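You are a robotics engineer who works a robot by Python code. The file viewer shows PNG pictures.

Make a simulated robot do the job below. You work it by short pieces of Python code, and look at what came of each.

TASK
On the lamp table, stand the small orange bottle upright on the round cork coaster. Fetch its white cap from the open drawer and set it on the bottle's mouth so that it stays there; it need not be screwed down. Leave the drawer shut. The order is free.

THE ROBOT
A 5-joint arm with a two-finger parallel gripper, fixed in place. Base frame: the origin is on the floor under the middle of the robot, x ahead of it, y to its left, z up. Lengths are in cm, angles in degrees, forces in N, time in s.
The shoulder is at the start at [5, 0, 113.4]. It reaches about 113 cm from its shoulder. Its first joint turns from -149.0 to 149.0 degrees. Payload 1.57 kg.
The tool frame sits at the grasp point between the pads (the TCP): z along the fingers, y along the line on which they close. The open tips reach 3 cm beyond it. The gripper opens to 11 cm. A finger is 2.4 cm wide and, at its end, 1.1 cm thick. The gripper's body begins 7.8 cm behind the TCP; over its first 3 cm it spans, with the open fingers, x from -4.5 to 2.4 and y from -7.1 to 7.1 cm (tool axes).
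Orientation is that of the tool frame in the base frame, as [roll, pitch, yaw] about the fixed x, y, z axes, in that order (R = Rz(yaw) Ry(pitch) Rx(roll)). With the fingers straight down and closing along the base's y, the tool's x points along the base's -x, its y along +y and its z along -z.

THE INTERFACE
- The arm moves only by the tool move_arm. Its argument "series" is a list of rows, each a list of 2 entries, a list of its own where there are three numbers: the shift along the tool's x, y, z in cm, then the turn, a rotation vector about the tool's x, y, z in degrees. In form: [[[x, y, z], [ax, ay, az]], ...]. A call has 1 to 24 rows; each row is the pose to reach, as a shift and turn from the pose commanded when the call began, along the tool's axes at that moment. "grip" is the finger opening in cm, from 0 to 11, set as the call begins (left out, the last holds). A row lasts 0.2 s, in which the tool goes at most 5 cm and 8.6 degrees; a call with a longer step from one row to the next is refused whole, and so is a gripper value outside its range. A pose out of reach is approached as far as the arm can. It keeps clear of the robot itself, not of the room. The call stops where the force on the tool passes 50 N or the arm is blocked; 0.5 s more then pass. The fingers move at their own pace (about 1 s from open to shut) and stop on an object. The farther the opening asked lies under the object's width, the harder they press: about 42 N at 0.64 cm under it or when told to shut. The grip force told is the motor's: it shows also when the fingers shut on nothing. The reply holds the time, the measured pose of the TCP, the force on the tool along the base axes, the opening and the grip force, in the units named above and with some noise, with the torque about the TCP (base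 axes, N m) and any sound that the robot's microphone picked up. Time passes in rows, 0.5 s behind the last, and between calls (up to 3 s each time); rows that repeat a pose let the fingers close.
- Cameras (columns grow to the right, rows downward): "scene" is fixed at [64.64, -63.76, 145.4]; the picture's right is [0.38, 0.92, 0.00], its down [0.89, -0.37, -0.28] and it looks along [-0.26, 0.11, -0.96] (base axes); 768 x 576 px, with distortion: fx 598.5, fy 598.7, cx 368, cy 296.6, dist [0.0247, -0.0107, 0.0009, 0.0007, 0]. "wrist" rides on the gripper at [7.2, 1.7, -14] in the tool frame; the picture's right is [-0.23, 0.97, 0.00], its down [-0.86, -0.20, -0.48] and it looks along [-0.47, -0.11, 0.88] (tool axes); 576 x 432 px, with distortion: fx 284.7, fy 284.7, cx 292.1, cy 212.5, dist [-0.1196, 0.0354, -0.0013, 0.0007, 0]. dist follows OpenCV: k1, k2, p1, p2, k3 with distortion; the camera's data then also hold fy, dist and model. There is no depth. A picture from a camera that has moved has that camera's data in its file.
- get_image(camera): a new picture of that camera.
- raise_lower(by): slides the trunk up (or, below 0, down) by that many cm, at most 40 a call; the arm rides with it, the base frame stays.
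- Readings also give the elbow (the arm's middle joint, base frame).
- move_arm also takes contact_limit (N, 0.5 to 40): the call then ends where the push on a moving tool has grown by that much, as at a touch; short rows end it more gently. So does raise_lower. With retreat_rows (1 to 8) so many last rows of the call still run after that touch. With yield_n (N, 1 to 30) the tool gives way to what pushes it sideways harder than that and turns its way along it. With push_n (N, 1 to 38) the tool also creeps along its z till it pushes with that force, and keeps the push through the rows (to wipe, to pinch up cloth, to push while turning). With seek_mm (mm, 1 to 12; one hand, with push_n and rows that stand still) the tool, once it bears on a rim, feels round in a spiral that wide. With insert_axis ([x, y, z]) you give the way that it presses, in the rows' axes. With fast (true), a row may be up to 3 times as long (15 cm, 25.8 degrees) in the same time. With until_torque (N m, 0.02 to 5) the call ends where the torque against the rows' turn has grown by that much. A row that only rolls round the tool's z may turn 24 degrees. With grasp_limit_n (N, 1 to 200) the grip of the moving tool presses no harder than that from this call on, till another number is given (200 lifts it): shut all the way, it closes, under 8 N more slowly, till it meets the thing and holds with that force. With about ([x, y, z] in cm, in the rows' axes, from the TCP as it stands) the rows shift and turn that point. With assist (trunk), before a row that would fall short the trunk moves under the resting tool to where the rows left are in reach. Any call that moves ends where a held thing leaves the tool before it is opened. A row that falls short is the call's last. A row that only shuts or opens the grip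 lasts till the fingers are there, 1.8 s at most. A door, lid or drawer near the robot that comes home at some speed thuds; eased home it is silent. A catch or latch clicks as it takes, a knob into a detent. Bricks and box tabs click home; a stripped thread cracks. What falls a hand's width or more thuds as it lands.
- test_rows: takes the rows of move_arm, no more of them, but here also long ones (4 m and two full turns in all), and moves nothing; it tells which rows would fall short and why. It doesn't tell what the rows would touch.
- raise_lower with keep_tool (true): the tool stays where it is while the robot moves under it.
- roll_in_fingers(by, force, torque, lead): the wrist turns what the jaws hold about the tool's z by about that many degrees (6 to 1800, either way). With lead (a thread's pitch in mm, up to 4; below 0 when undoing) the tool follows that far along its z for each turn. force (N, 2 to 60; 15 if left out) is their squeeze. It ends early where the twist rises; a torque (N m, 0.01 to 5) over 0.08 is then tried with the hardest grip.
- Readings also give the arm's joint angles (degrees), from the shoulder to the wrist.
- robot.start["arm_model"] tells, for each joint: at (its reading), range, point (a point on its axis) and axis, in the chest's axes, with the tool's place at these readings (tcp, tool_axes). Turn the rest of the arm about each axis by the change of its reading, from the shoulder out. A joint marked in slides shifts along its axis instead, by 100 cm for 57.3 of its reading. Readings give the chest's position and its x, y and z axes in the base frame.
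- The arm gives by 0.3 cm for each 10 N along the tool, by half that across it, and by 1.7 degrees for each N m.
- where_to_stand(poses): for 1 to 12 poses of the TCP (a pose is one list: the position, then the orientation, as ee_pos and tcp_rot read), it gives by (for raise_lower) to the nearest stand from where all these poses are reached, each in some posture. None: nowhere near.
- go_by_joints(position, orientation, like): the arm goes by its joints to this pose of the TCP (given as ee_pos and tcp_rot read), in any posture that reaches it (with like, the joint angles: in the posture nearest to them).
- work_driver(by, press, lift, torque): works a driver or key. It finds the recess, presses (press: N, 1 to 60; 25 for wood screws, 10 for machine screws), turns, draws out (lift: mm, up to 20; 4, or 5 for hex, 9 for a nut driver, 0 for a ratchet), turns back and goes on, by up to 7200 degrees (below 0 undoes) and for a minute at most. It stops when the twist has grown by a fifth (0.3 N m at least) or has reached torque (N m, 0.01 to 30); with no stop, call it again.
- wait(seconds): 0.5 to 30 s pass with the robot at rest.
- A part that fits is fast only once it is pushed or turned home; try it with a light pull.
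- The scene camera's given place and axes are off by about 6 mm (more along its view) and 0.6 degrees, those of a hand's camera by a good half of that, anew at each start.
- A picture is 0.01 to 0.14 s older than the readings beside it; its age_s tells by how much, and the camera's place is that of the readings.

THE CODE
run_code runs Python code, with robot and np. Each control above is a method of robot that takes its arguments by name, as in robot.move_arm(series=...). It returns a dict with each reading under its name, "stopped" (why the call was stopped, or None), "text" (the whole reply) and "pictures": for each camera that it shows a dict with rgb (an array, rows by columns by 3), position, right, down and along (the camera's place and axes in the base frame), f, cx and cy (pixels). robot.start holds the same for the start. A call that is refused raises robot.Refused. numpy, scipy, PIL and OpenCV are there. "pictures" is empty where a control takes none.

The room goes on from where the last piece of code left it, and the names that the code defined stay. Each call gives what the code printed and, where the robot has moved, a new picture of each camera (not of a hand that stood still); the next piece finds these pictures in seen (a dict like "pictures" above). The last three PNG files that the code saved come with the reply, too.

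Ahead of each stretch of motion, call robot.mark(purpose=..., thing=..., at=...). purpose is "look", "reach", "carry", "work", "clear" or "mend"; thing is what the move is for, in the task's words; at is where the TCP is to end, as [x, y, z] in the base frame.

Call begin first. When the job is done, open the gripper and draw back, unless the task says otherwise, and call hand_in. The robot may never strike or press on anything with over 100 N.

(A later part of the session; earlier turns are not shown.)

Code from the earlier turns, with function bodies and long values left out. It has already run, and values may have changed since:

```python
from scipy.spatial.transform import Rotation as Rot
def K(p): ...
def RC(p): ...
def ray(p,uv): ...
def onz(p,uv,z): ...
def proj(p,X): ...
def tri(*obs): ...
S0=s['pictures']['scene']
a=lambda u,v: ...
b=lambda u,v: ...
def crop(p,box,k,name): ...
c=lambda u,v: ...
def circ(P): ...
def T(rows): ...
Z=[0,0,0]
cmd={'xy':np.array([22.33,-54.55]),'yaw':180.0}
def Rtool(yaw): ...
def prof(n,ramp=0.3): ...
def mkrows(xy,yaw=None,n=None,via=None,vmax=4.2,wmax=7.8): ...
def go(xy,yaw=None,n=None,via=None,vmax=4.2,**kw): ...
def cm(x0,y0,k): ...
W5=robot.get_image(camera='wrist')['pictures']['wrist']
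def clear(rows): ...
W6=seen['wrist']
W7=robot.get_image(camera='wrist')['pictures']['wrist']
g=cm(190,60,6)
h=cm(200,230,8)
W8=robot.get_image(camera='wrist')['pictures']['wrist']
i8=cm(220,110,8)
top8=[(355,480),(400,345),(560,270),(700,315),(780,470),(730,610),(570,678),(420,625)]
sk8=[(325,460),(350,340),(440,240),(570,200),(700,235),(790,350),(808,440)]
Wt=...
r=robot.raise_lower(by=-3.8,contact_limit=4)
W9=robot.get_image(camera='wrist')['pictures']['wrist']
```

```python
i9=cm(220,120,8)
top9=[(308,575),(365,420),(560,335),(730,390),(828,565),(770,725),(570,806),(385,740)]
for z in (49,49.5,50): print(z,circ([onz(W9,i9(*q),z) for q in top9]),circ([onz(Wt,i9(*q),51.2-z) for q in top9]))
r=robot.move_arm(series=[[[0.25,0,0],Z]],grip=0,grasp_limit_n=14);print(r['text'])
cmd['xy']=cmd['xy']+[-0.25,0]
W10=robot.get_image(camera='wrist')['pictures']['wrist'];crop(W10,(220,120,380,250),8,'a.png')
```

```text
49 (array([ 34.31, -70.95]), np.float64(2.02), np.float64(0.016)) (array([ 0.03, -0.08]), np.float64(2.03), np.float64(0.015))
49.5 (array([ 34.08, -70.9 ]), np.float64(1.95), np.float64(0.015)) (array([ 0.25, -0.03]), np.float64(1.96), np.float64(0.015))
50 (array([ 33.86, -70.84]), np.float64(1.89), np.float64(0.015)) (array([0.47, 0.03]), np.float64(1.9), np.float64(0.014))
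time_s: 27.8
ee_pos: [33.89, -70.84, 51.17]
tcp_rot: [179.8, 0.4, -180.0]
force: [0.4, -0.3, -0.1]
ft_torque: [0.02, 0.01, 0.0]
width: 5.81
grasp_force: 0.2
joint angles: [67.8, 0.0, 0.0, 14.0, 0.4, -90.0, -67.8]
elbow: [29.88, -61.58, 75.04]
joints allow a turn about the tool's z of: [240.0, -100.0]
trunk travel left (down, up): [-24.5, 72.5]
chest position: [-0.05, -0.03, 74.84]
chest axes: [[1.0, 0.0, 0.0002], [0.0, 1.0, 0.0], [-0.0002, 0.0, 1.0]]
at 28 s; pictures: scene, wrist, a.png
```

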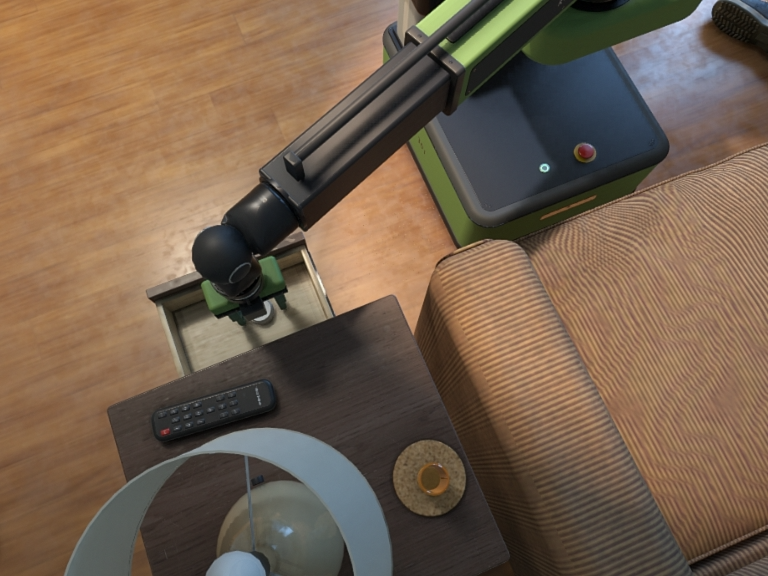

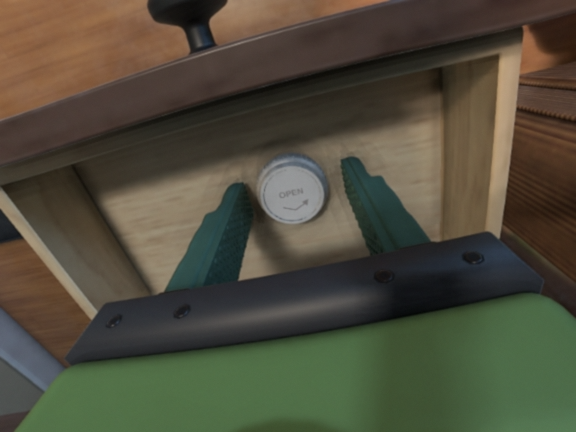

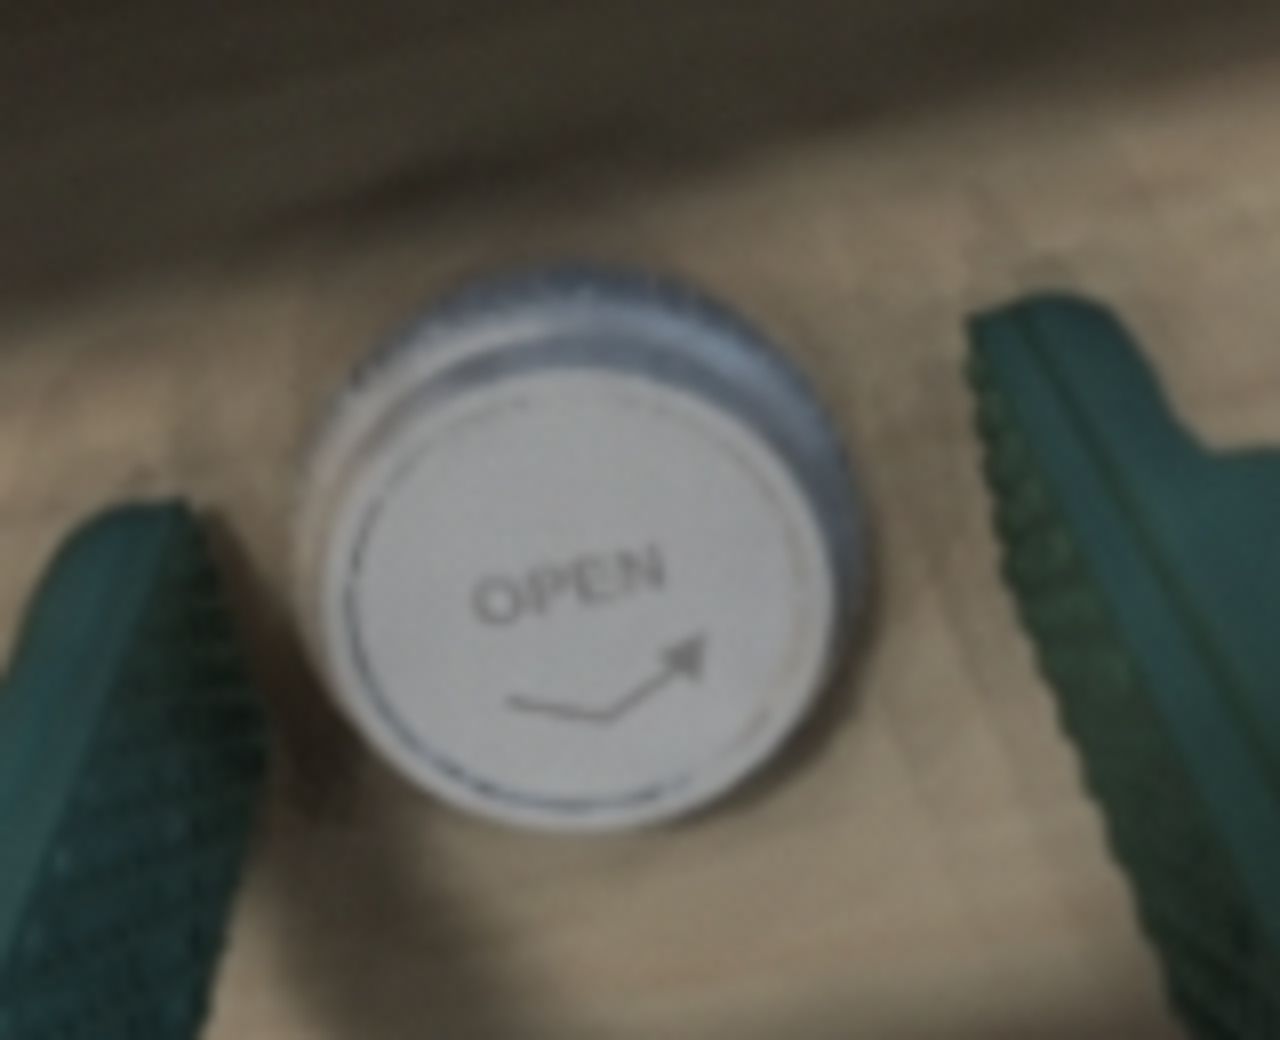

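```python
r=robot.move_arm(series=[[Z,Z]],grip=0,grasp_limit_n=14);print(r['text'])
W10=robot.get_image(camera='wrist')['pictures']['wrist'];crop(W10,(220,120,380,250),8,'a.png')
```

```text
time_s: 29.2
ee_pos: [33.88, -70.85, 51.17]
tcp_rot: [179.8, 0.4, -180.0]
force: [0.3, 0.5, 0.5]
mean force: [-0.31, -0.13, -0.03]
ft_torque: [0.01, -0.01, 0.01]
width: 4.36
grasp_force: 11.6
joint angles: [67.9, 0.0, 0.0, 14.0, 0.4, -90.0, -67.8]
elbow: [29.88, -61.58, 75.04]
joints allow a turn about the tool's z of: [240.0, -100.0]
trunk travel left (down, up): [-24.5, 72.5]
chest position: [-0.05, -0.03, 74.84]
chest axes: [[1.0, 0.0, 0.0002], [0.0, 1.0, 0.0], [-0.0002, 0.0, 1.0]]
at 29 s; pictures: scene, wrist, a.png
```

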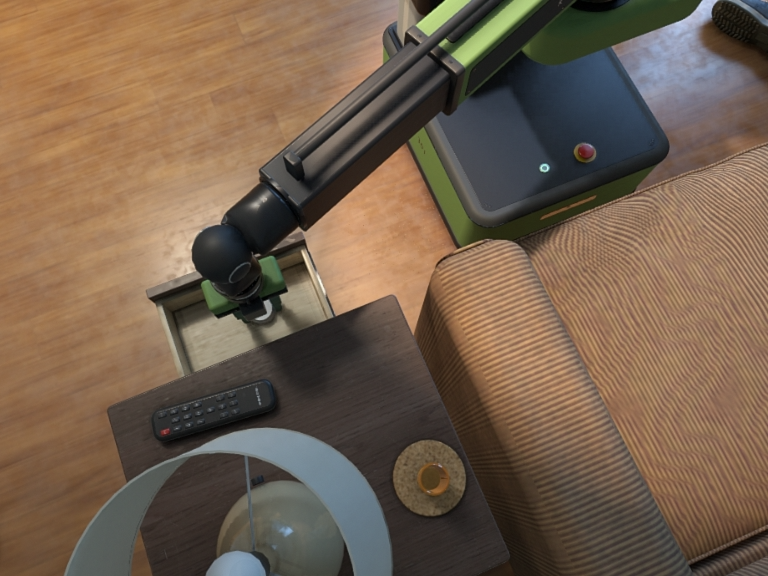

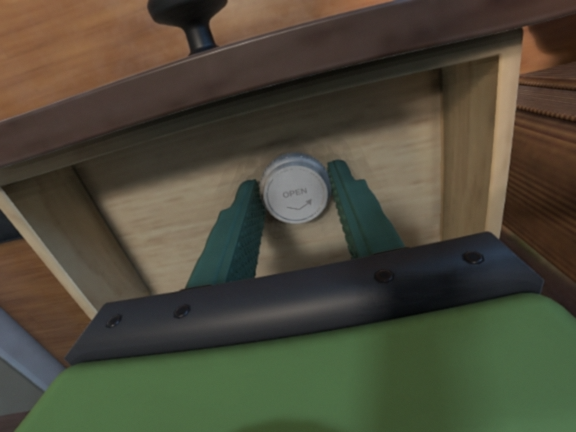

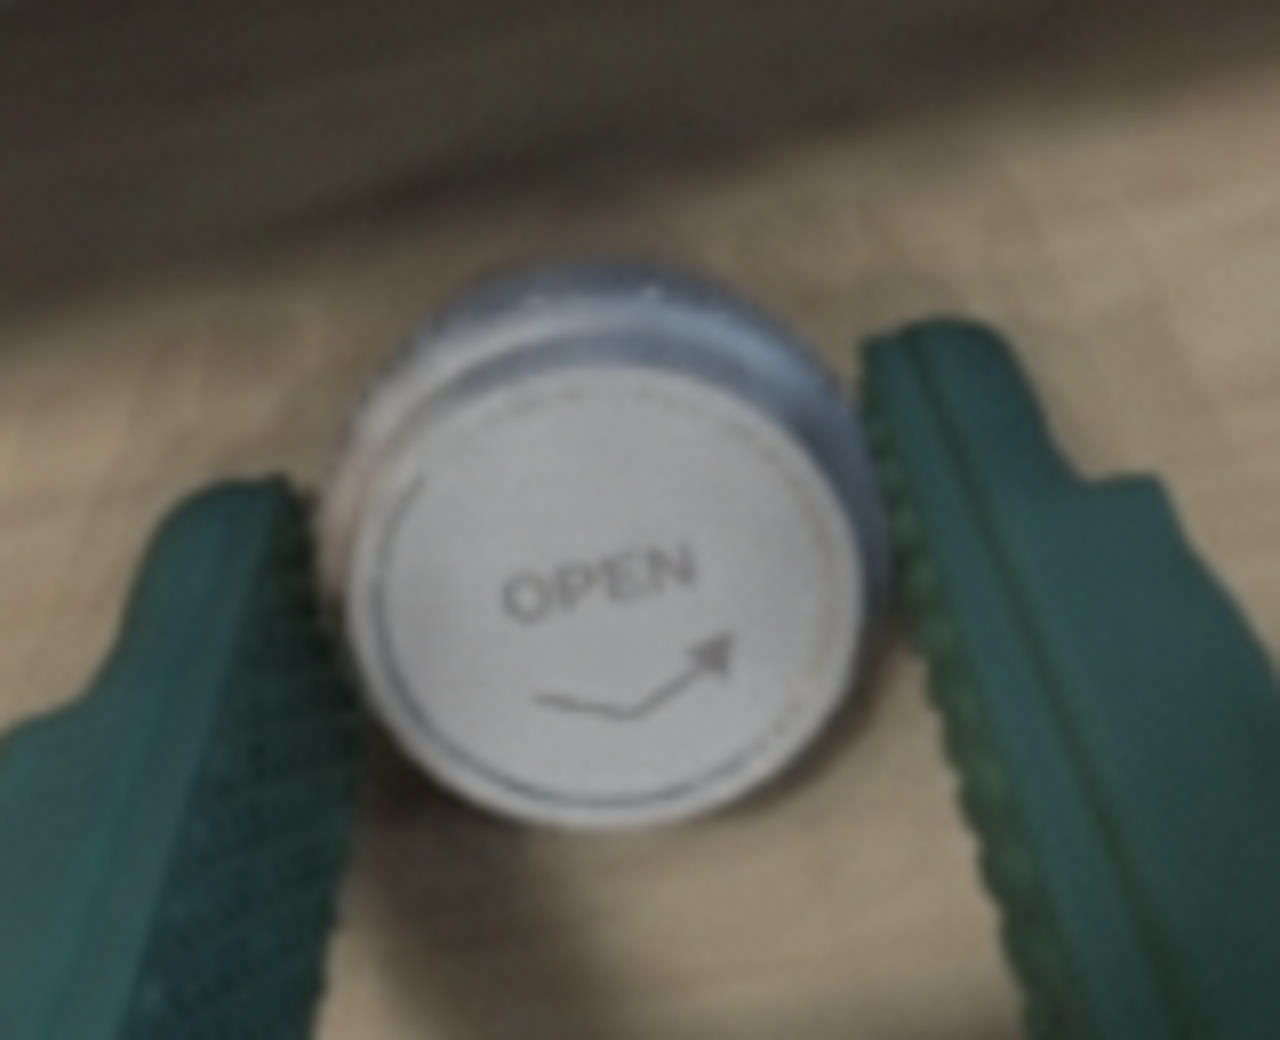

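```python
robot.mark(purpose='carry',thing='white cap',at=[68.8,-56.4,68.0])
r=robot.raise_lower(by=19.6);print(r['text'])
W11=robot.get_image(camera='wrist')['pictures']['wrist'];crop(W11,(220,120,380,250),8,'a.png')
crop(W6,(230,85,355,205),9,'b.png')
top10=[(348,600),(405,450),(600,363),(770,418),(866,590),(810,750),(605,832),(425,765)]
for z in (1.2,1.7,2.2): print(z,'cap in tool',circ([onz(Wt,i9(*q),z) for q in top10]))
j5=cm(215,90,6)
rim5=[(258,850),(295,930),(380,995),(480,1018),(590,990),(665,920),(692,840),(480,635)]
col5=[(240,750),(255,690),(305,620),(385,575),(470,557),(570,575),(650,630),(692,700),(705,770)]
for z in (-2.4,-2.1,-1.8,-1.5,-1.0,-0.7): print(z,'rim in tool',circ([onz(Wt,j5(*q),z) for q in rim5]),'collar',circ([onz(Wt,j5(*q),z) for q in col5]))
for z in (4.8,5.2,5.6): print(z,'base',circ([onz(Wt,j5(*q),z) for q in [(335,475),(390,415),(465,396),(540,418),(595,470)]]))
```

```text
time_s: 31.9
ee_pos: [33.93, -70.82, 70.71]
tcp_rot: [179.8, 0.4, -180.0]
force: [-0.2, -0.4, 0.2]
ft_torque: [-0.04, -0.02, 0.01]
width: 4.36
grasp_force: 11.8
joint angles: [67.9, 0.0, 0.0, 14.0, 0.4, -90.0, -67.8]
elbow: [30.2, -61.65, 94.77]
trunk travel left (down, up): [-44.1, 52.9]
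chest position: [-0.03, 0.06, 94.57]
chest axes: [[1.0, 0.0, 0.0002], [0.0, 1.0, 0.0], [-0.0002, 0.0, 1.0]]
1.2 cap in tool (array([0.19, 0.26]), np.float64(1.91), np.float64(0.015))
1.7 cap in tool (array([-0.04,  0.22]), np.float64(1.97), np.float64(0.016))
2.2 cap in tool (array([-0.27,  0.17]), np.float64(2.03), np.float64(0.017))
-2.4 rim in tool (array([0.14, 0.14]), np.float64(1.76), np.float64(0.025)) collar (array([0.74, 0.24]), np.float64(1.81), np.float64(0.009))
-2.1 rim in tool (array([-0.04,  0.1 ]), np.float64(1.81), np.float64(0.026)) collar (array([0.57, 0.2 ]), np.float64(1.86), np.float64(0.009))
-1.8 rim in tool (array([-0.22,  0.06]), np.float64(1.85), np.float64(0.027)) collar (array([0.4 , 0.17]), np.float64(1.91), np.float64(0.009))
-1.5 rim in tool (array([-0.4 ,  0.02]), np.float64(1.9), np.float64(0.027)) collar (array([0.24, 0.13]), np.float64(1.96), np.float64(0.01))
-1.0 rim in tool (array([-0.71, -0.05]), np.float64(1.98), np.float64(0.028)) collar (array([-0.04,  0.07]), np.float64(2.03), np.float64(0.01))
-0.7 rim in tool (array([-0.89, -0.09]), np.float64(2.02), np.float64(0.029)) collar (array([-0.21,  0.03]), np.float64(2.08), np.float64(0.01))
4.8 base (array([-0.12, -0.01]), np.float64(1.7), np.float64(0.013))
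5.2 base (array([-0.27, -0.05]), np.float64(1.74), np.float64(0.013))
5.6 base (array([-0.43, -0.09]), np.float64(1.77), np.float64(0.014))
at 32 s; pictures: scene, wrist, a.png, b.png
```

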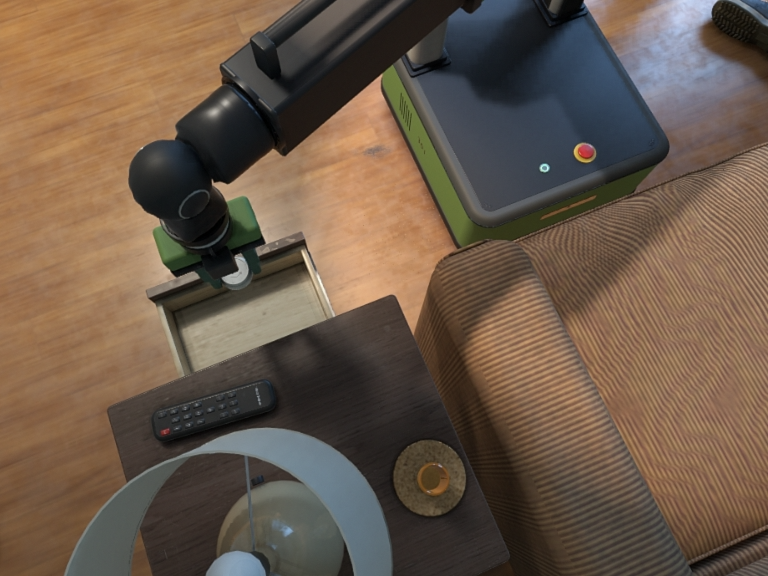

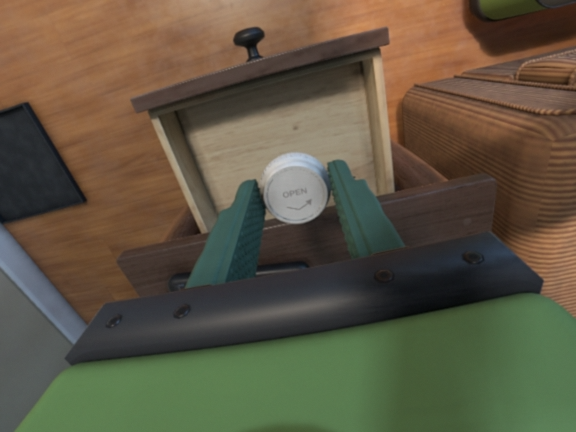

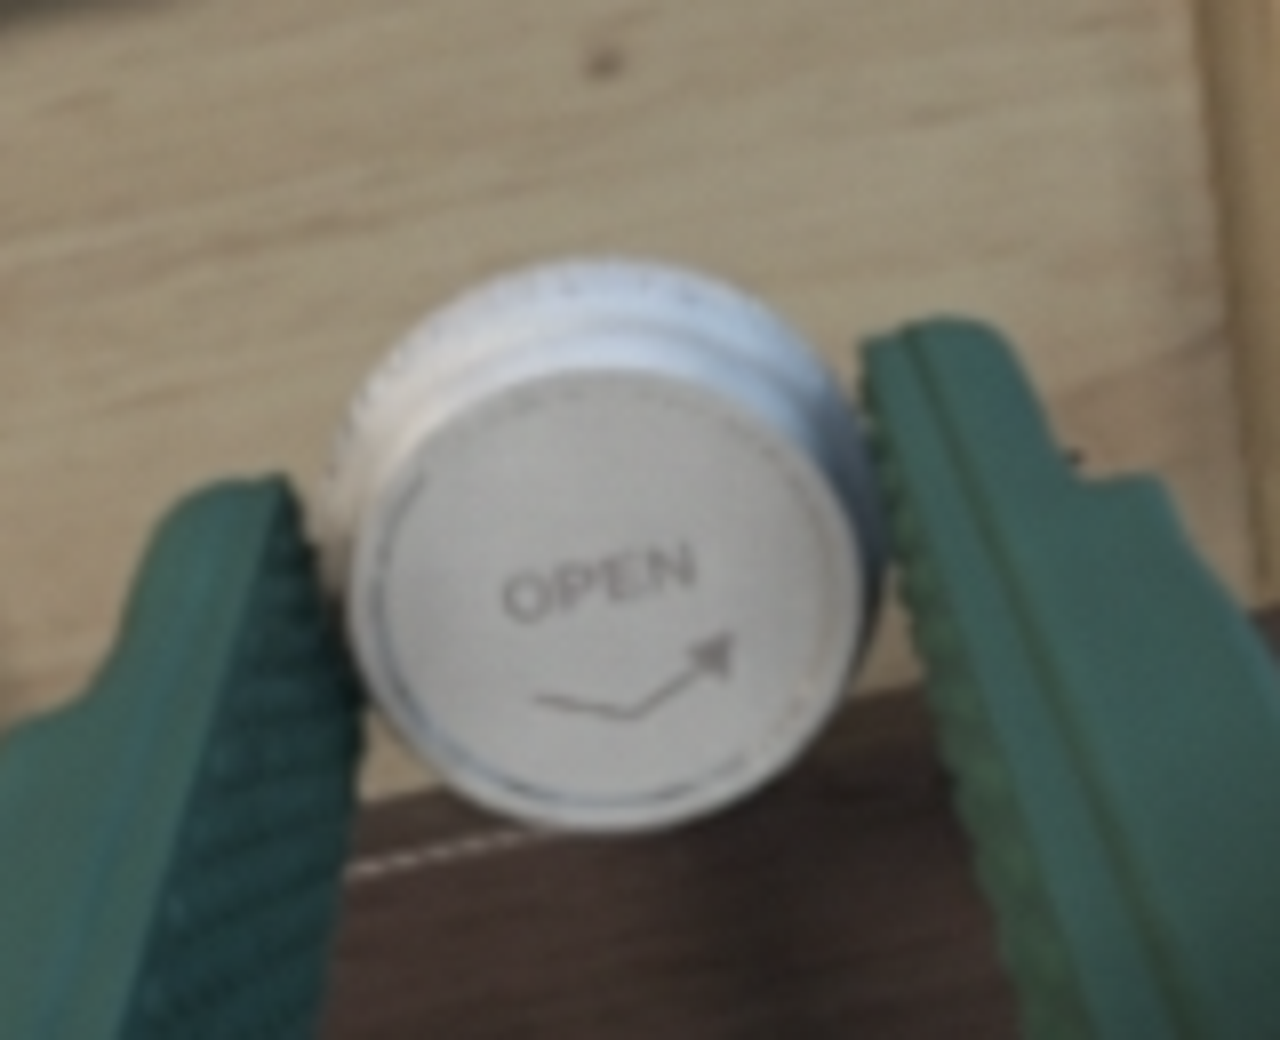

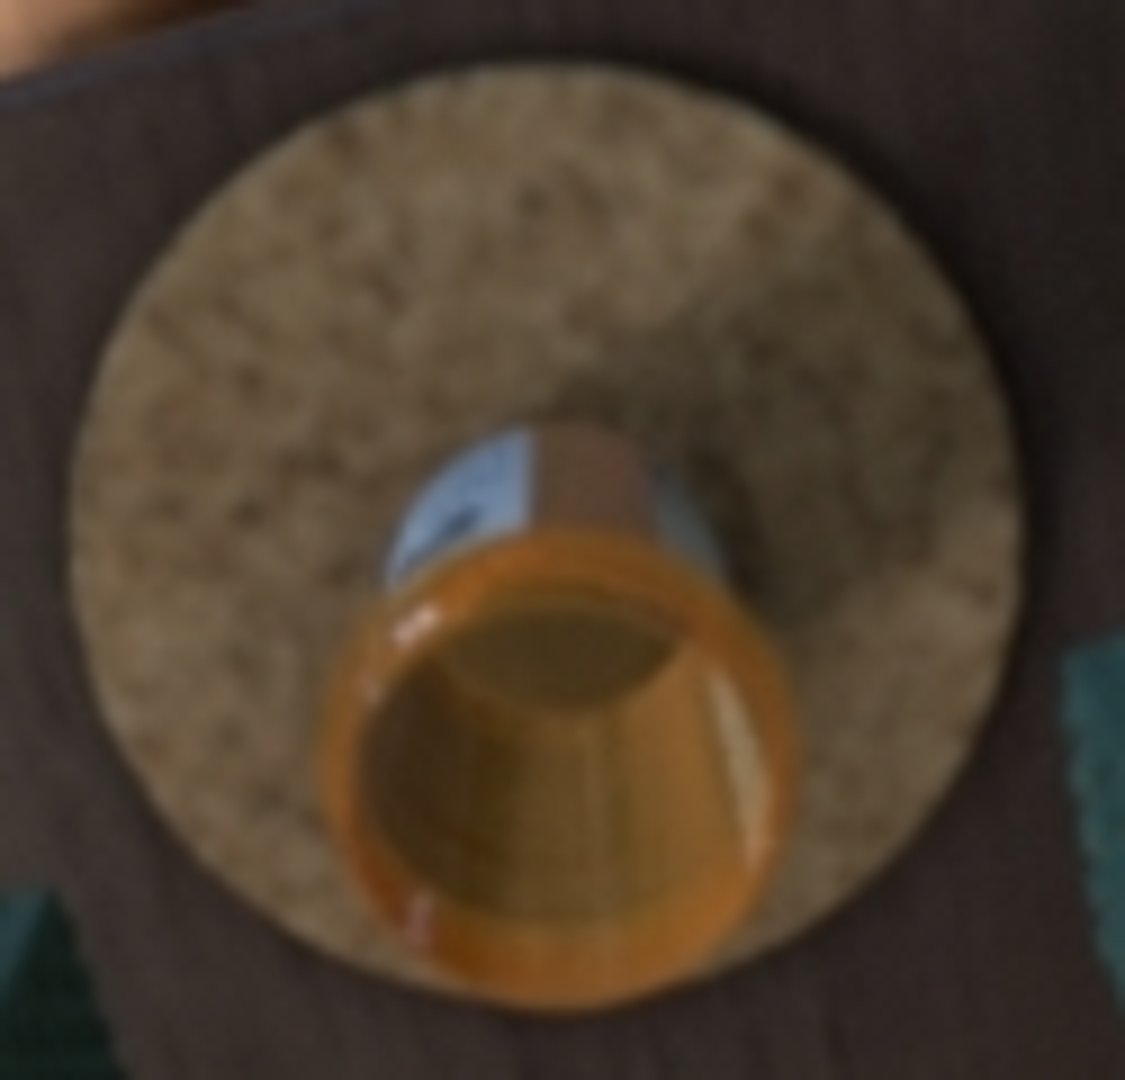

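```python
j6=cm(230,85,9)
col6=[(320,760),(340,675),(400,595),(480,545),(560,530),(650,547),(730,600),(785,680),(802,770)]
rim6=[(350,860),(395,940),(470,995),(565,1017),(660,995),(735,935),(775,865),(565,583)]
for z in (-1.6,-1.3,-1.0,-0.7,-0.4): print(z,'collar5',circ([onz(Wt,j5(*q),z) for q in col5]),'collar6',circ([onz(Wt,j6(*q),z+7.6) for q in col6]))
for z in (-2.4,-2.1,-1.8,-1.5): print(z,'rim5',circ([onz(Wt,j5(*q),z) for q in rim5]),'rim6',circ([onz(Wt,j6(*q),z+7.6) for q in rim6]))
top7=[(512,385),(540,455),(606,482),(675,450),(700,380),(670,310),(600,287),(535,318)]
for z in (1.3,1.7,2.1): print(z,circ([onz(Wt,i9(*q),z) for q in top9]),circ([onz(Wt,i8(*q),z+3.87) for q in top8]),circ([onz(Wt,g(*q),z+20.1) for q in top7]))
sk11=[(312,520),(335,440),(400,345),(500,277),(610,256),(720,280),(810,355),(870,460)]
for z in (2.8,3.1,3.4): print(z,'skirt',circ([onz(Wt,i9(*q),z) for q in sk11]))
```

```text
-1.6 collar5 (array([0.29, 0.14]), np.float64(1.94), np.float64(0.009)) collar6 (array([0.11, 0.03]), np.float64(1.98), np.float64(0.013))
-1.3 collar5 (array([0.12, 0.1 ]), np.float64(1.99), np.float64(0.01)) collar6 (array([0.01, 0.  ]), np.float64(2.01), np.float64(0.013))
-1.0 collar5 (array([-0.04,  0.07]), np.float64(2.03), np.float64(0.01)) collar6 (array([-0.1 , -0.02]), np.float64(2.04), np.float64(0.013))
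-0.7 collar5 (array([-0.21,  0.03]), np.float64(2.08), np.float64(0.01)) collar6 (array([-0.21, -0.05]), np.float64(2.06), np.float64(0.013))
-0.4 collar5 (array([-0.38, -0.01]), np.float64(2.13), np.float64(0.01)) collar6 (array([-0.31, -0.07]), np.float64(2.09), np.float64(0.014))
-2.4 rim5 (array([0.14, 0.14]), np.float64(1.76), np.float64(0.025)) rim6 (array([0.07, 0.03]), np.float64(1.8), np.float64(0.026))
-2.1 rim5 (array([-0.04,  0.1 ]), np.float64(1.81), np.float64(0.026)) rim6 (array([-0.04,  0.01]), np.float64(1.83), np.float64(0.027))
-1.8 rim5 (array([-0.22,  0.06]), np.float64(1.85), np.float64(0.027)) rim6 (array([-0.15, -0.02]), np.float64(1.86), np.float64(0.027))
-1.5 rim5 (array([-0.4 ,  0.02]), np.float64(1.9), np.float64(0.027)) rim6 (array([-0.27, -0.05]), np.float64(1.89), np.float64(0.028))
1.3 (array([0.43, 0.02]), np.float64(1.91), np.float64(0.015)) (array([ 0.43, -0.01]), np.float64(1.91), np.float64(0.014)) (array([ 0.5 , -0.07]), np.float64(1.95), np.float64(0.026))
1.7 (array([ 0.25, -0.03]), np.float64(1.96), np.float64(0.015)) (array([ 0.29, -0.04]), np.float64(1.95), np.float64(0.014)) (array([ 0.42, -0.09]), np.float64(1.98), np.float64(0.026))
2.1 (array([ 0.07, -0.07]), np.float64(2.01), np.float64(0.015)) (array([ 0.15, -0.08]), np.float64(1.99), np.float64(0.015)) (array([ 0.35, -0.11]), np.float64(2.0), np.float64(0.026))
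2.8 skirt (array([0.15, 0.19]), np.float64(2.24), np.float64(0.033))
3.1 skirt (array([0.02, 0.16]), np.float64(2.28), np.float64(0.034))
3.4 skirt (array([-0.11,  0.14]), np.float64(2.32), np.float64(0.035))
at 32 s; pictures: none, as the robot has not moved
```

```python
rows=mkrows([68.68,-56.38],90,via=[46,-55],vmax=3.8);print(len(rows),clear(rows),robot.test_rows(series=rows)['text'])
r=go([68.68,-56.38],90,via=[46,-55],vmax=3.8)
W12=robot.get_image(camera='wrist')['pictures']['wrist'];crop(W12,(230,85,355,230),8,'a.png')
```

```text
15 [16.3 15.7 14.7 13.5 12.2 10.8  9.4  8.   6.6  5.4  4.3  3.5  3.   2.8
  2.7] would fall short: row 14, 15 (row 14: the arm can't take that pose from this posture; short by 1.0 cm and 2.0 degrees; no clear posture reaches the last pose from here; with assist the robot looks for a place from which the rows are in reach)
time_s: 34.7
ee_pos: [58.86, -56.67, 70.89]
tcp_rot: [179.7, 0.2, 110.9]
force: [-0.2, 0.3, 0.6]
ft_torque: [-0.02, 0.03, -0.01]
width: 4.36
grasp_force: 12.1
joint angles: [46.5, 0.0, 0.0, 14.9, 0.2, -89.8, 22.7]
elbow: [51.97, -49.36, 94.63]
out of reach, approached as far as the arm can: row 11 (row 11: the arm can't take that pose from this posture; short by 1.2 cm and 3.0 degrees)
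joints allow a turn about the tool's z of: [150.0, -190.0]
trunk travel left (down, up): [-44.1, 52.9]
chest position: [-0.02, 0.06, 94.58]
chest axes: [[1.0, 0.0, 0.0001], [0.0, 1.0, 0.0], [-0.0001, 0.0, 1.0]]
at 35 s; pictures: scene, wrist, a.png
```

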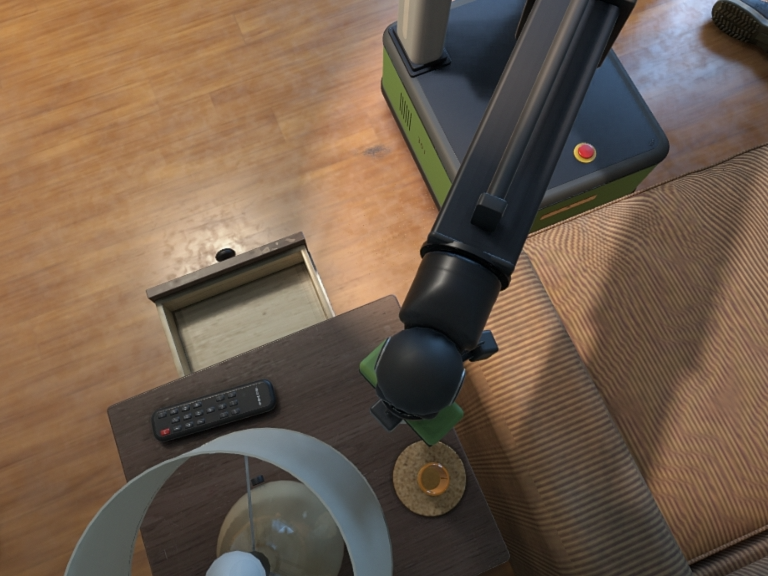

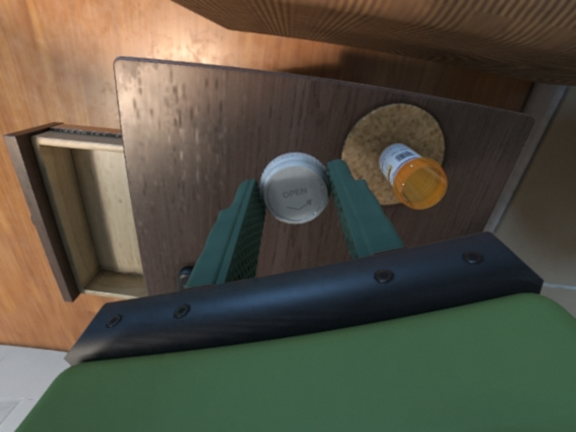

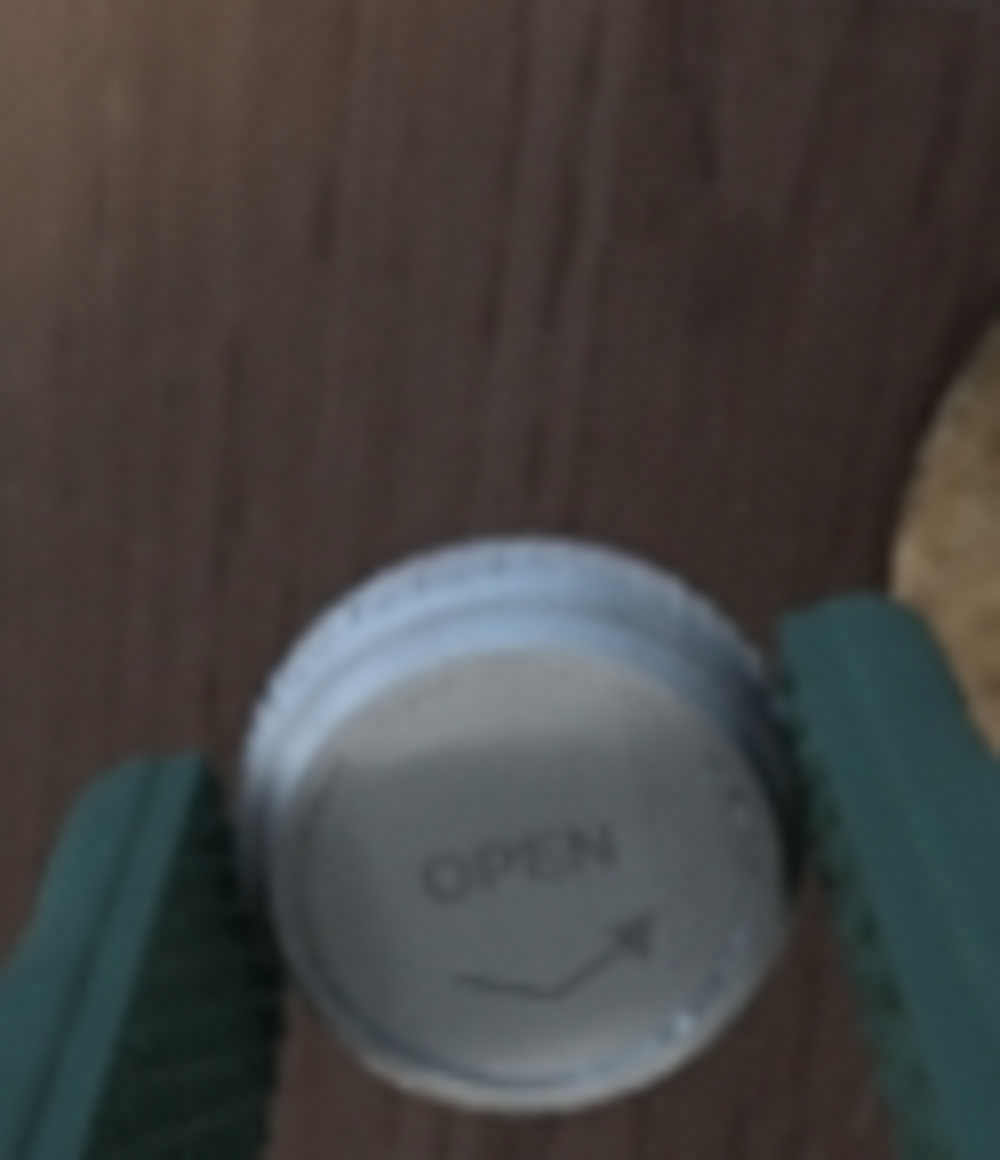

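```python
print(r['stopped'])
def rows2(st,xy,yaw,n,dz=0,via=None,tilt=(180,0)):
    p0=np.array(st['ee_pos'],float);R0=Rot.from_euler('xyz',st['tcp_rot'],degrees=True)
    R1=Rot.from_euler('xyz',[tilt[0],tilt[1],yaw],degrees=True);rv=(R0.inv()*R1).as_rotvec(degrees=True)
    p1=np.array([xy[0],xy[1],p0[2]+dz]);m=(p0+p1)/2 if via is None else np.array([via[0],via[1],p0[2]+dz/2])
    out=[]
    for x in (prof(n) if n>1 else [1.0]):
        p=(1-x)**2*p0+2*x*(1-x)*m+x*x*p1
        out.append([[float(q) for q in R0.inv().apply(p-p0).round(3)],[float(q) for q in (rv*x).round(3)]])
    return out
st=r
for dz in (-0.4,-0.3,-0.2,-0.1,0,0.1,0.2,0.3,0.4):
    print(dz,robot.test_rows(series=rows2(st,[68.6,-56.5],90,6,dz))['text'][:130])
crop(W12,(335,95,460,220),9,'a.png')
```

```text
None
-0.4 would fall short: row 3, 4, 5, 6 (row 3: the arm can't take that pose from this posture; short by 1.0 cm and 2.0 degrees; no clear
-0.3 would fall short: row 3, 4, 5, 6 (row 3: the arm can't take that pose from this posture; short by 1.0 cm and 2.0 degrees; no clear
-0.2 would fall short: row 4, 5, 6 (row 4: the arm can't take that pose from this posture; short by 1.1 cm and 2.0 degrees; no clear po
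-0.1 would fall short: row 5, 6 (row 5: the arm can't take that pose from this posture; short by 1.0 cm and 2.0 degrees; no clear postu
0 every row is in reach
0.1 every row is in reach
0.2 every row is in reach
0.3 every row is in reach
0.4 every row is in reach
at 35 s; pictures: scene, wrist, a.png
```

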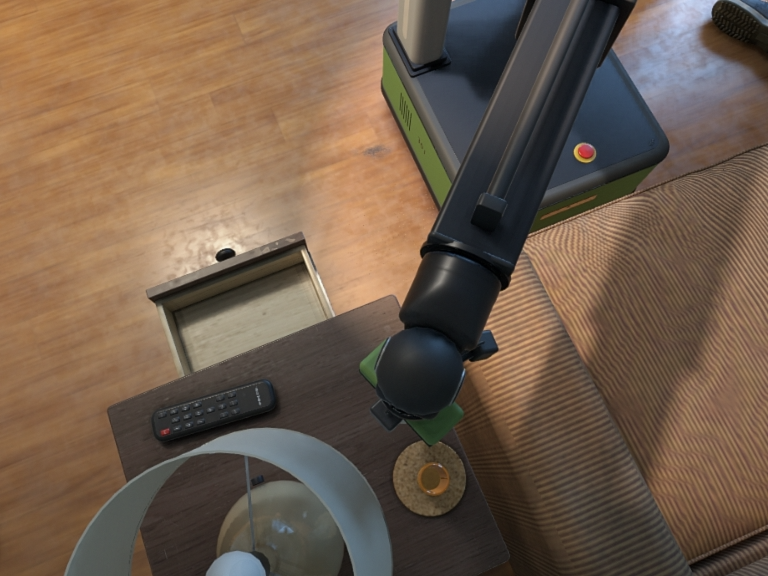

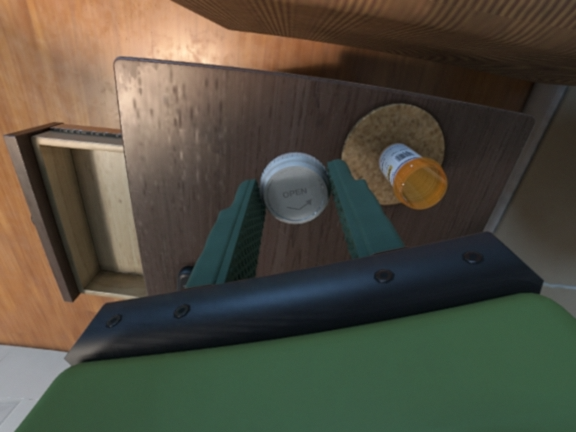

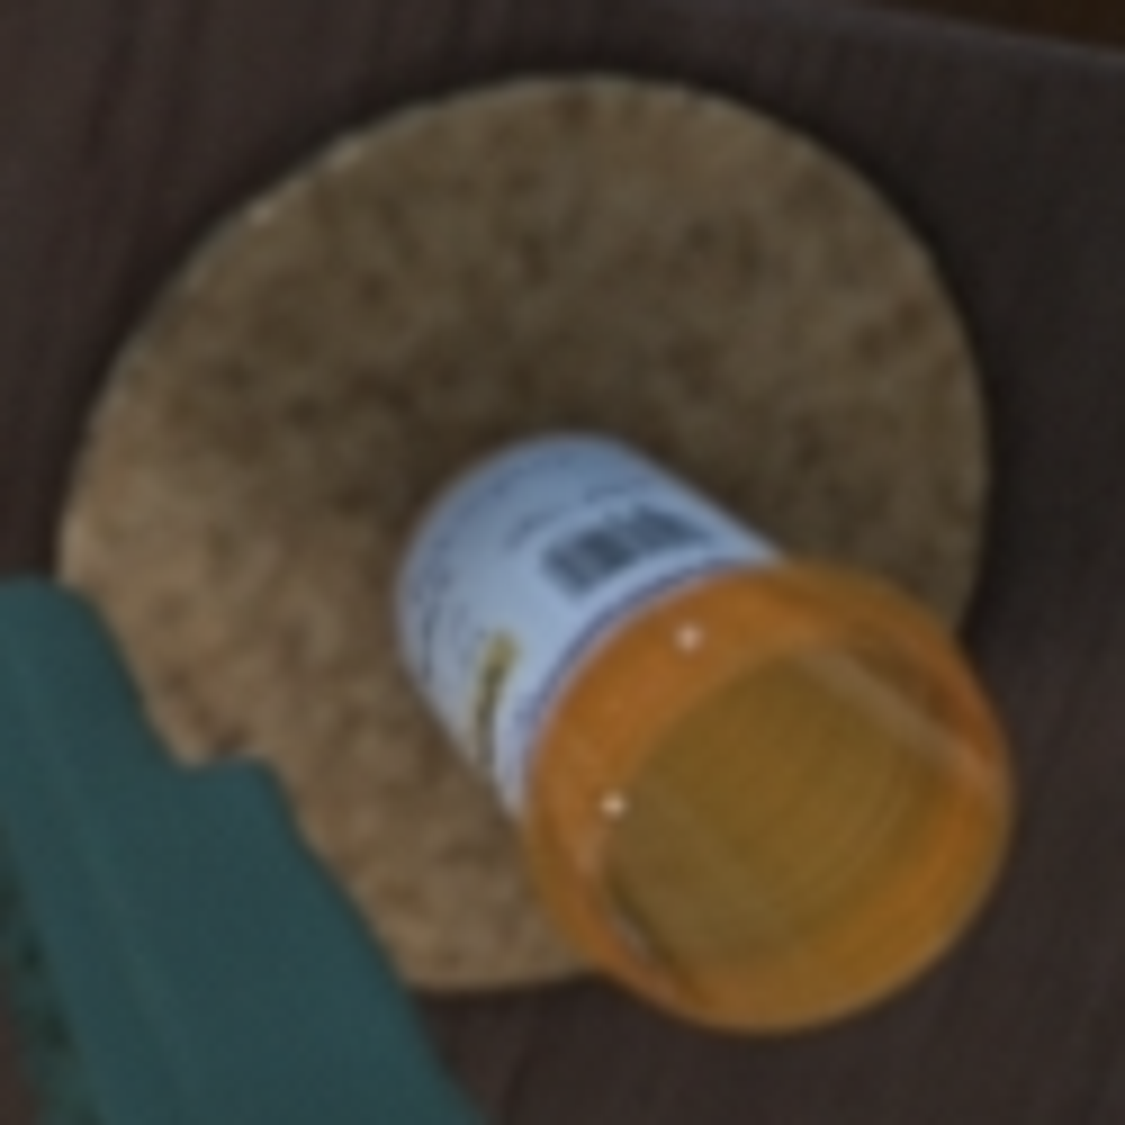

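```python
for i in (9,10,11):
    sh,tu=rows[i];print(i+1,np.array([33.93,-70.82])+(Rtool(180)@np.array(sh))[:2],180-tu[2])
for dz in (0.5,0.6,0.7,0.8):
    print(dz,robot.test_rows(series=rows2(st,[68.6,-56.5],90,6,dz))['text'][:60])
k12=cm(335,95,9)
rim12=[(625,985),(700,1022),(770,1033),(870,1010),(960,940),(1005,860),(1012,790)]
col12=[(522,830),(530,760),(575,680),(660,600),(740,567),(810,562),(900,590),(555,925)]
for z in (65.2,65.6,66): print(z,circ([onz(W12,k12(*q),z) for q in rim12]),circ([onz(W12,k12(*q),z-1.1) for q in col12]))
print('W5',circ([onz(W5,j5(*q),65.6) for q in rim5]),'W6',circ([onz(W6,j6(*q),65.6) for q in rim6]))
```

```text
10 [ 56.41  -57.118] 115.865
11 [ 59.821 -56.641] 108.211
12 [ 63.167 -56.418] 101.019
0.5 would fall short: row 5, 6 (row 5: the arm can't take that p
0.6 would fall short: row 4, 5, 6 (row 4: the arm can't take tha
0.7 would fall short: row 4, 5, 6 (row 4: the arm can't take tha
0.8 would fall short: row 3, 4, 5, 6 (row 3: the arm can't take 
65.2 (array([ 69.01, -56.59]), np.float64(1.85), np.float64(0.029)) (array([ 68.97, -56.53]), np.float64(2.08), np.float64(0.011))
65.6 (array([ 68.78, -56.44]), np.float64(1.82), np.float64(0.029)) (array([ 68.75, -56.39]), np.float64(2.04), np.float64(0.011))
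66 (array([ 68.55, -56.29]), np.float64(1.78), np.float64(0.028)) (array([ 68.53, -56.25]), np.float64(2.0), np.float64(0.01))
W5 (array([ 68.68, -56.67]), np.float64(1.83), np.float64(0.026)) W6 (array([ 68.83, -56.54]), np.float64(1.84), np.float64(0.026))
at 35 s; pictures: scene, wrist
```

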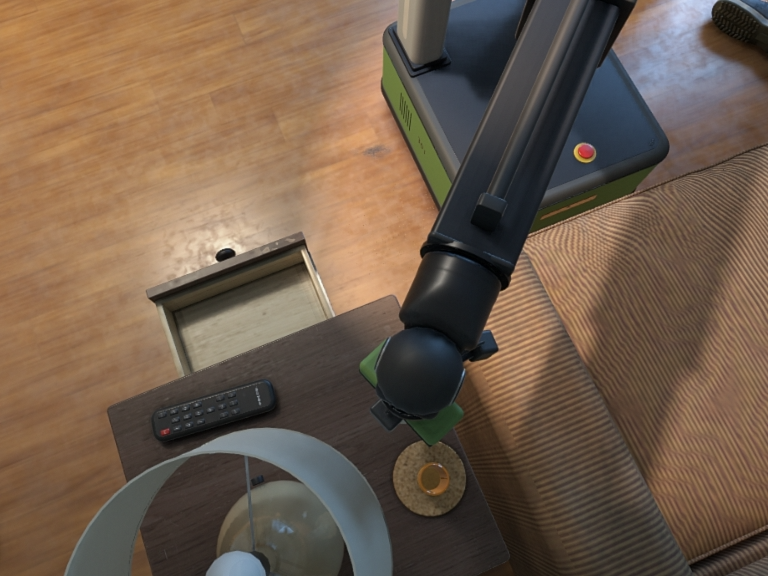

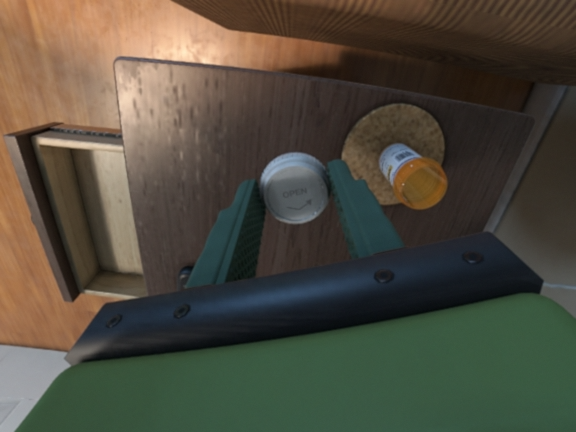

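```python
u=np.array([np.cos(np.radians(-30)),np.sin(np.radians(-30))])
def bis(f,lo,hi):
    for _ in range(8):
        m=(lo+hi)/2
        if f(m): lo=m
        else: hi=m
    return round(lo,2)
P=lambda rr:np.array([5,0])+u*rr
print('abs',bis(lambda rr:'None' not in robot.where_to_stand(poses=[[*map(float,P(rr)),70.85,180,0,110]])['text'],85,95))
print('rel',bis(lambda rr:'every row' in robot.test_rows(series=rows2(st,P(rr),110,1,0.2))['text'],85,95))
u=np.array([np.cos(np.radians(-80)),np.sin(np.radians(-80))])
print('rel -80',bis(lambda rr:'every row' in robot.test_rows(series=rows2(st,P(rr),110,1,0.2))['text'],85,95))
u=np.array([np.cos(np.radians(-55)),np.sin(np.radians(-55))])
print('rel -55',bis(lambda rr:'every row' in robot.test_rows(series=rows2(st,P(rr),110,1,0.2))['text'],85,95))
```

```text
abs 85.08
rel 89.73
rel -80 90.0
rel -55 89.88
at 35 s; pictures: scene, wrist
```

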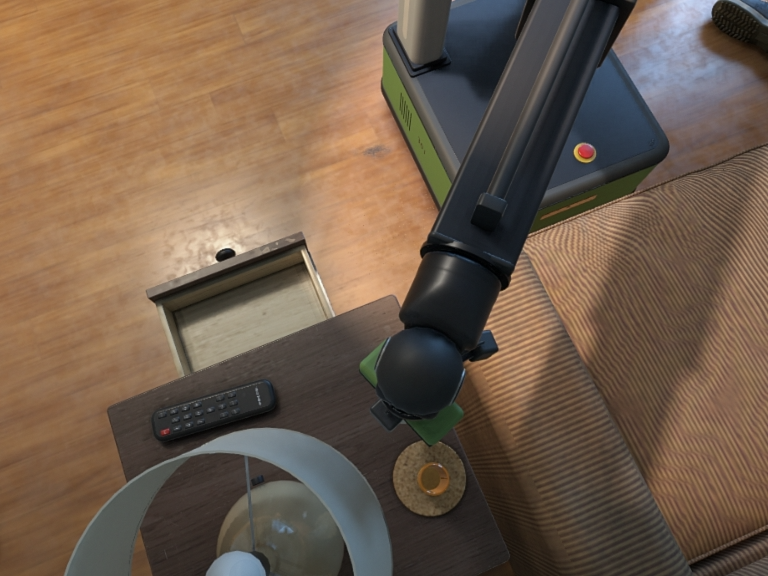

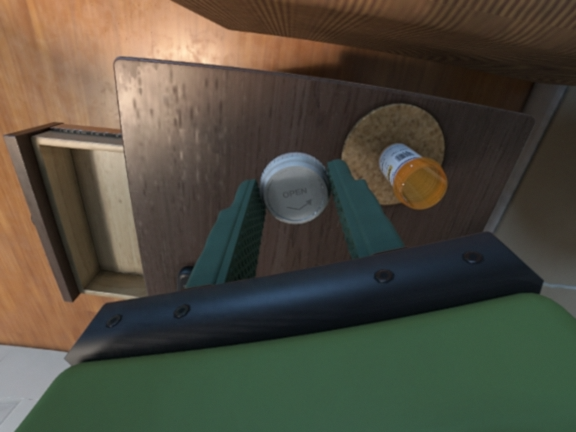

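```python
rw=rows2(st,[68.58,-56.47],90,6,0.2);print(robot.test_rows(series=rw)['text'])
r=robot.move_arm(series=rw);print(r['text'])
W13=robot.get_image(camera='wrist')['pictures']['wrist'];crop(W13,(230,85,355,230),8,'a.png')
```

```text
every row is in reach
time_s: 36.3
ee_pos: [68.51, -56.49, 70.92]
tcp_rot: [-179.8, -0.1, 89.8]
force: [-0.3, 0.0, -0.3]
ft_torque: [-0.02, -0.02, -0.01]
width: 4.36
grasp_force: 11.6
joint angles: [41.6, 0.0, 0.0, 19.0, -0.1, -90.2, 48.6]
elbow: [61.11, -49.87, 94.86]
joints allow a turn about the tool's z of: [120.0, -220.0]
trunk travel left (down, up): [-44.1, 52.9]
chest position: [-0.02, 0.06, 94.58]
chest axes: [[1.0, 0.0, 0.0001], [0.0, 1.0, 0.0], [-0.0001, 0.0, 1.0]]
at 36 s; pictures: scene, wrist, a.png
```

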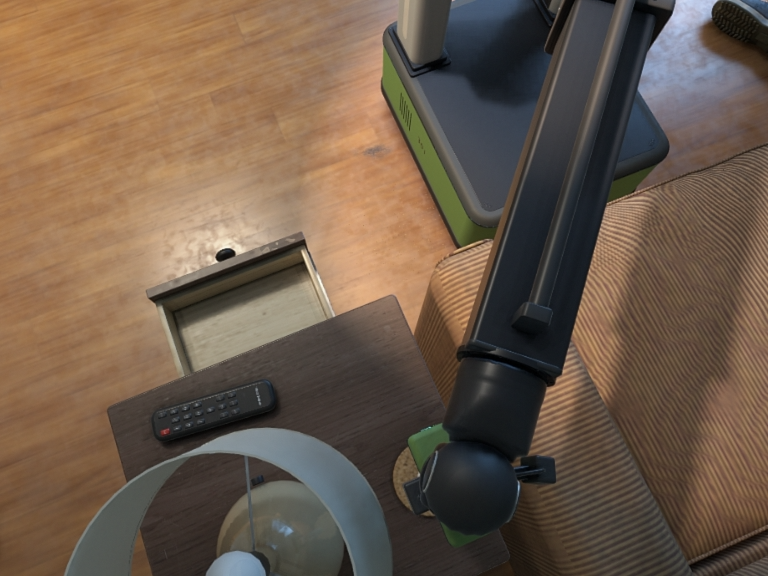

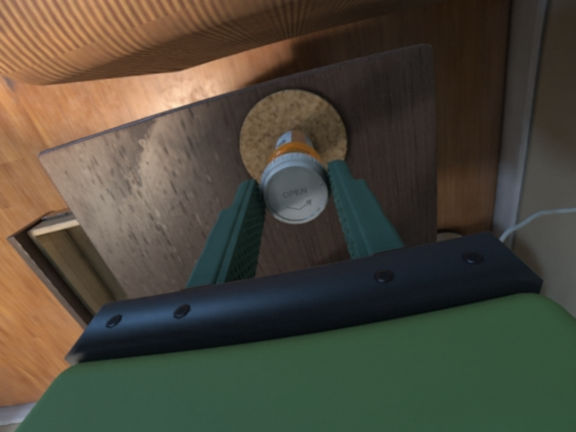

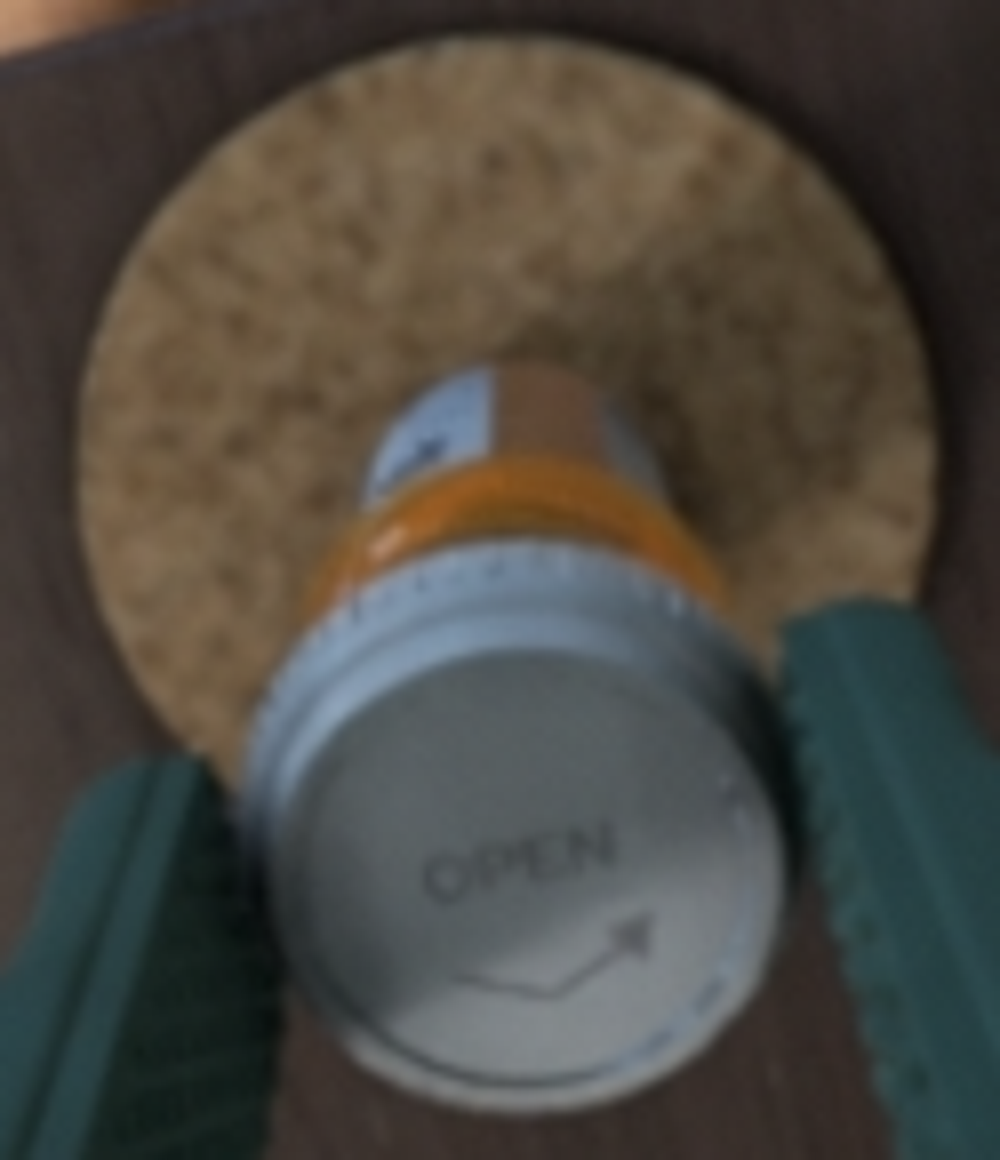

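```python
j13=cm(230,85,8)
col13=[(305,610),(335,545),(400,487),(460,460),(520,450),(590,462),(660,502),(710,560),(730,605)]
print('collar',circ([onz(Wt,j13(*q),6.27) for q in col13]))
from scipy.optimize import least_squares
def fixr(P,rr):
    P=np.array(P)[:,:2];return least_squares(lambda c_:np.linalg.norm(P-c_,axis=1)-rr,[0,0]).x.round(2)
print('collar fixed r',fixr([onz(Wt,j13(*q),6.27) for q in col13],2.045),'W6',fixr([onz(Wt,j6(*q),6.7) for q in col6],2.045),'W5',fixr([onz(Wt,j5(*q),-0.9) for q in col5],2.045))
co13=[(78,470),(115,280),(250,115),(500,35),(720,90),(870,240),(938,450),(920,590),(110,640),(170,735)]
co6=[(70,530),(115,320),(260,150),(540,62),(780,120),(940,280),(1025,530),(990,700),(110,700),(230,880),(850,885)]
print('coaster now',circ([onz(Wt,j13(*q),12.45) for q in co13]),'before',circ([onz(Wt,j6(*q),12.88) for q in co6]))
print('cap skirt',fixr([onz(Wt,i9(*q),3.2) for q in sk11],2.29),'top',circ([onz(Wt,i9(*q),1.6) for q in top10]))
```

```text
collar (array([0.12, 0.21]), np.float64(2.05), np.float64(0.009))
collar fixed r [0.13 0.21] W6 [-0.14 -0.03] W5 [-0.09  0.06]
coaster now (array([0.1, 0.1]), np.float64(5.12), np.float64(0.032)) before (array([-0.02, -0.19]), np.float64(5.08), np.float64(0.037))
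cap skirt [-0.02  0.15] top (array([0.01, 0.23]), np.float64(1.96), np.float64(0.016))
at 36 s; pictures: none, as the robot has not moved
```

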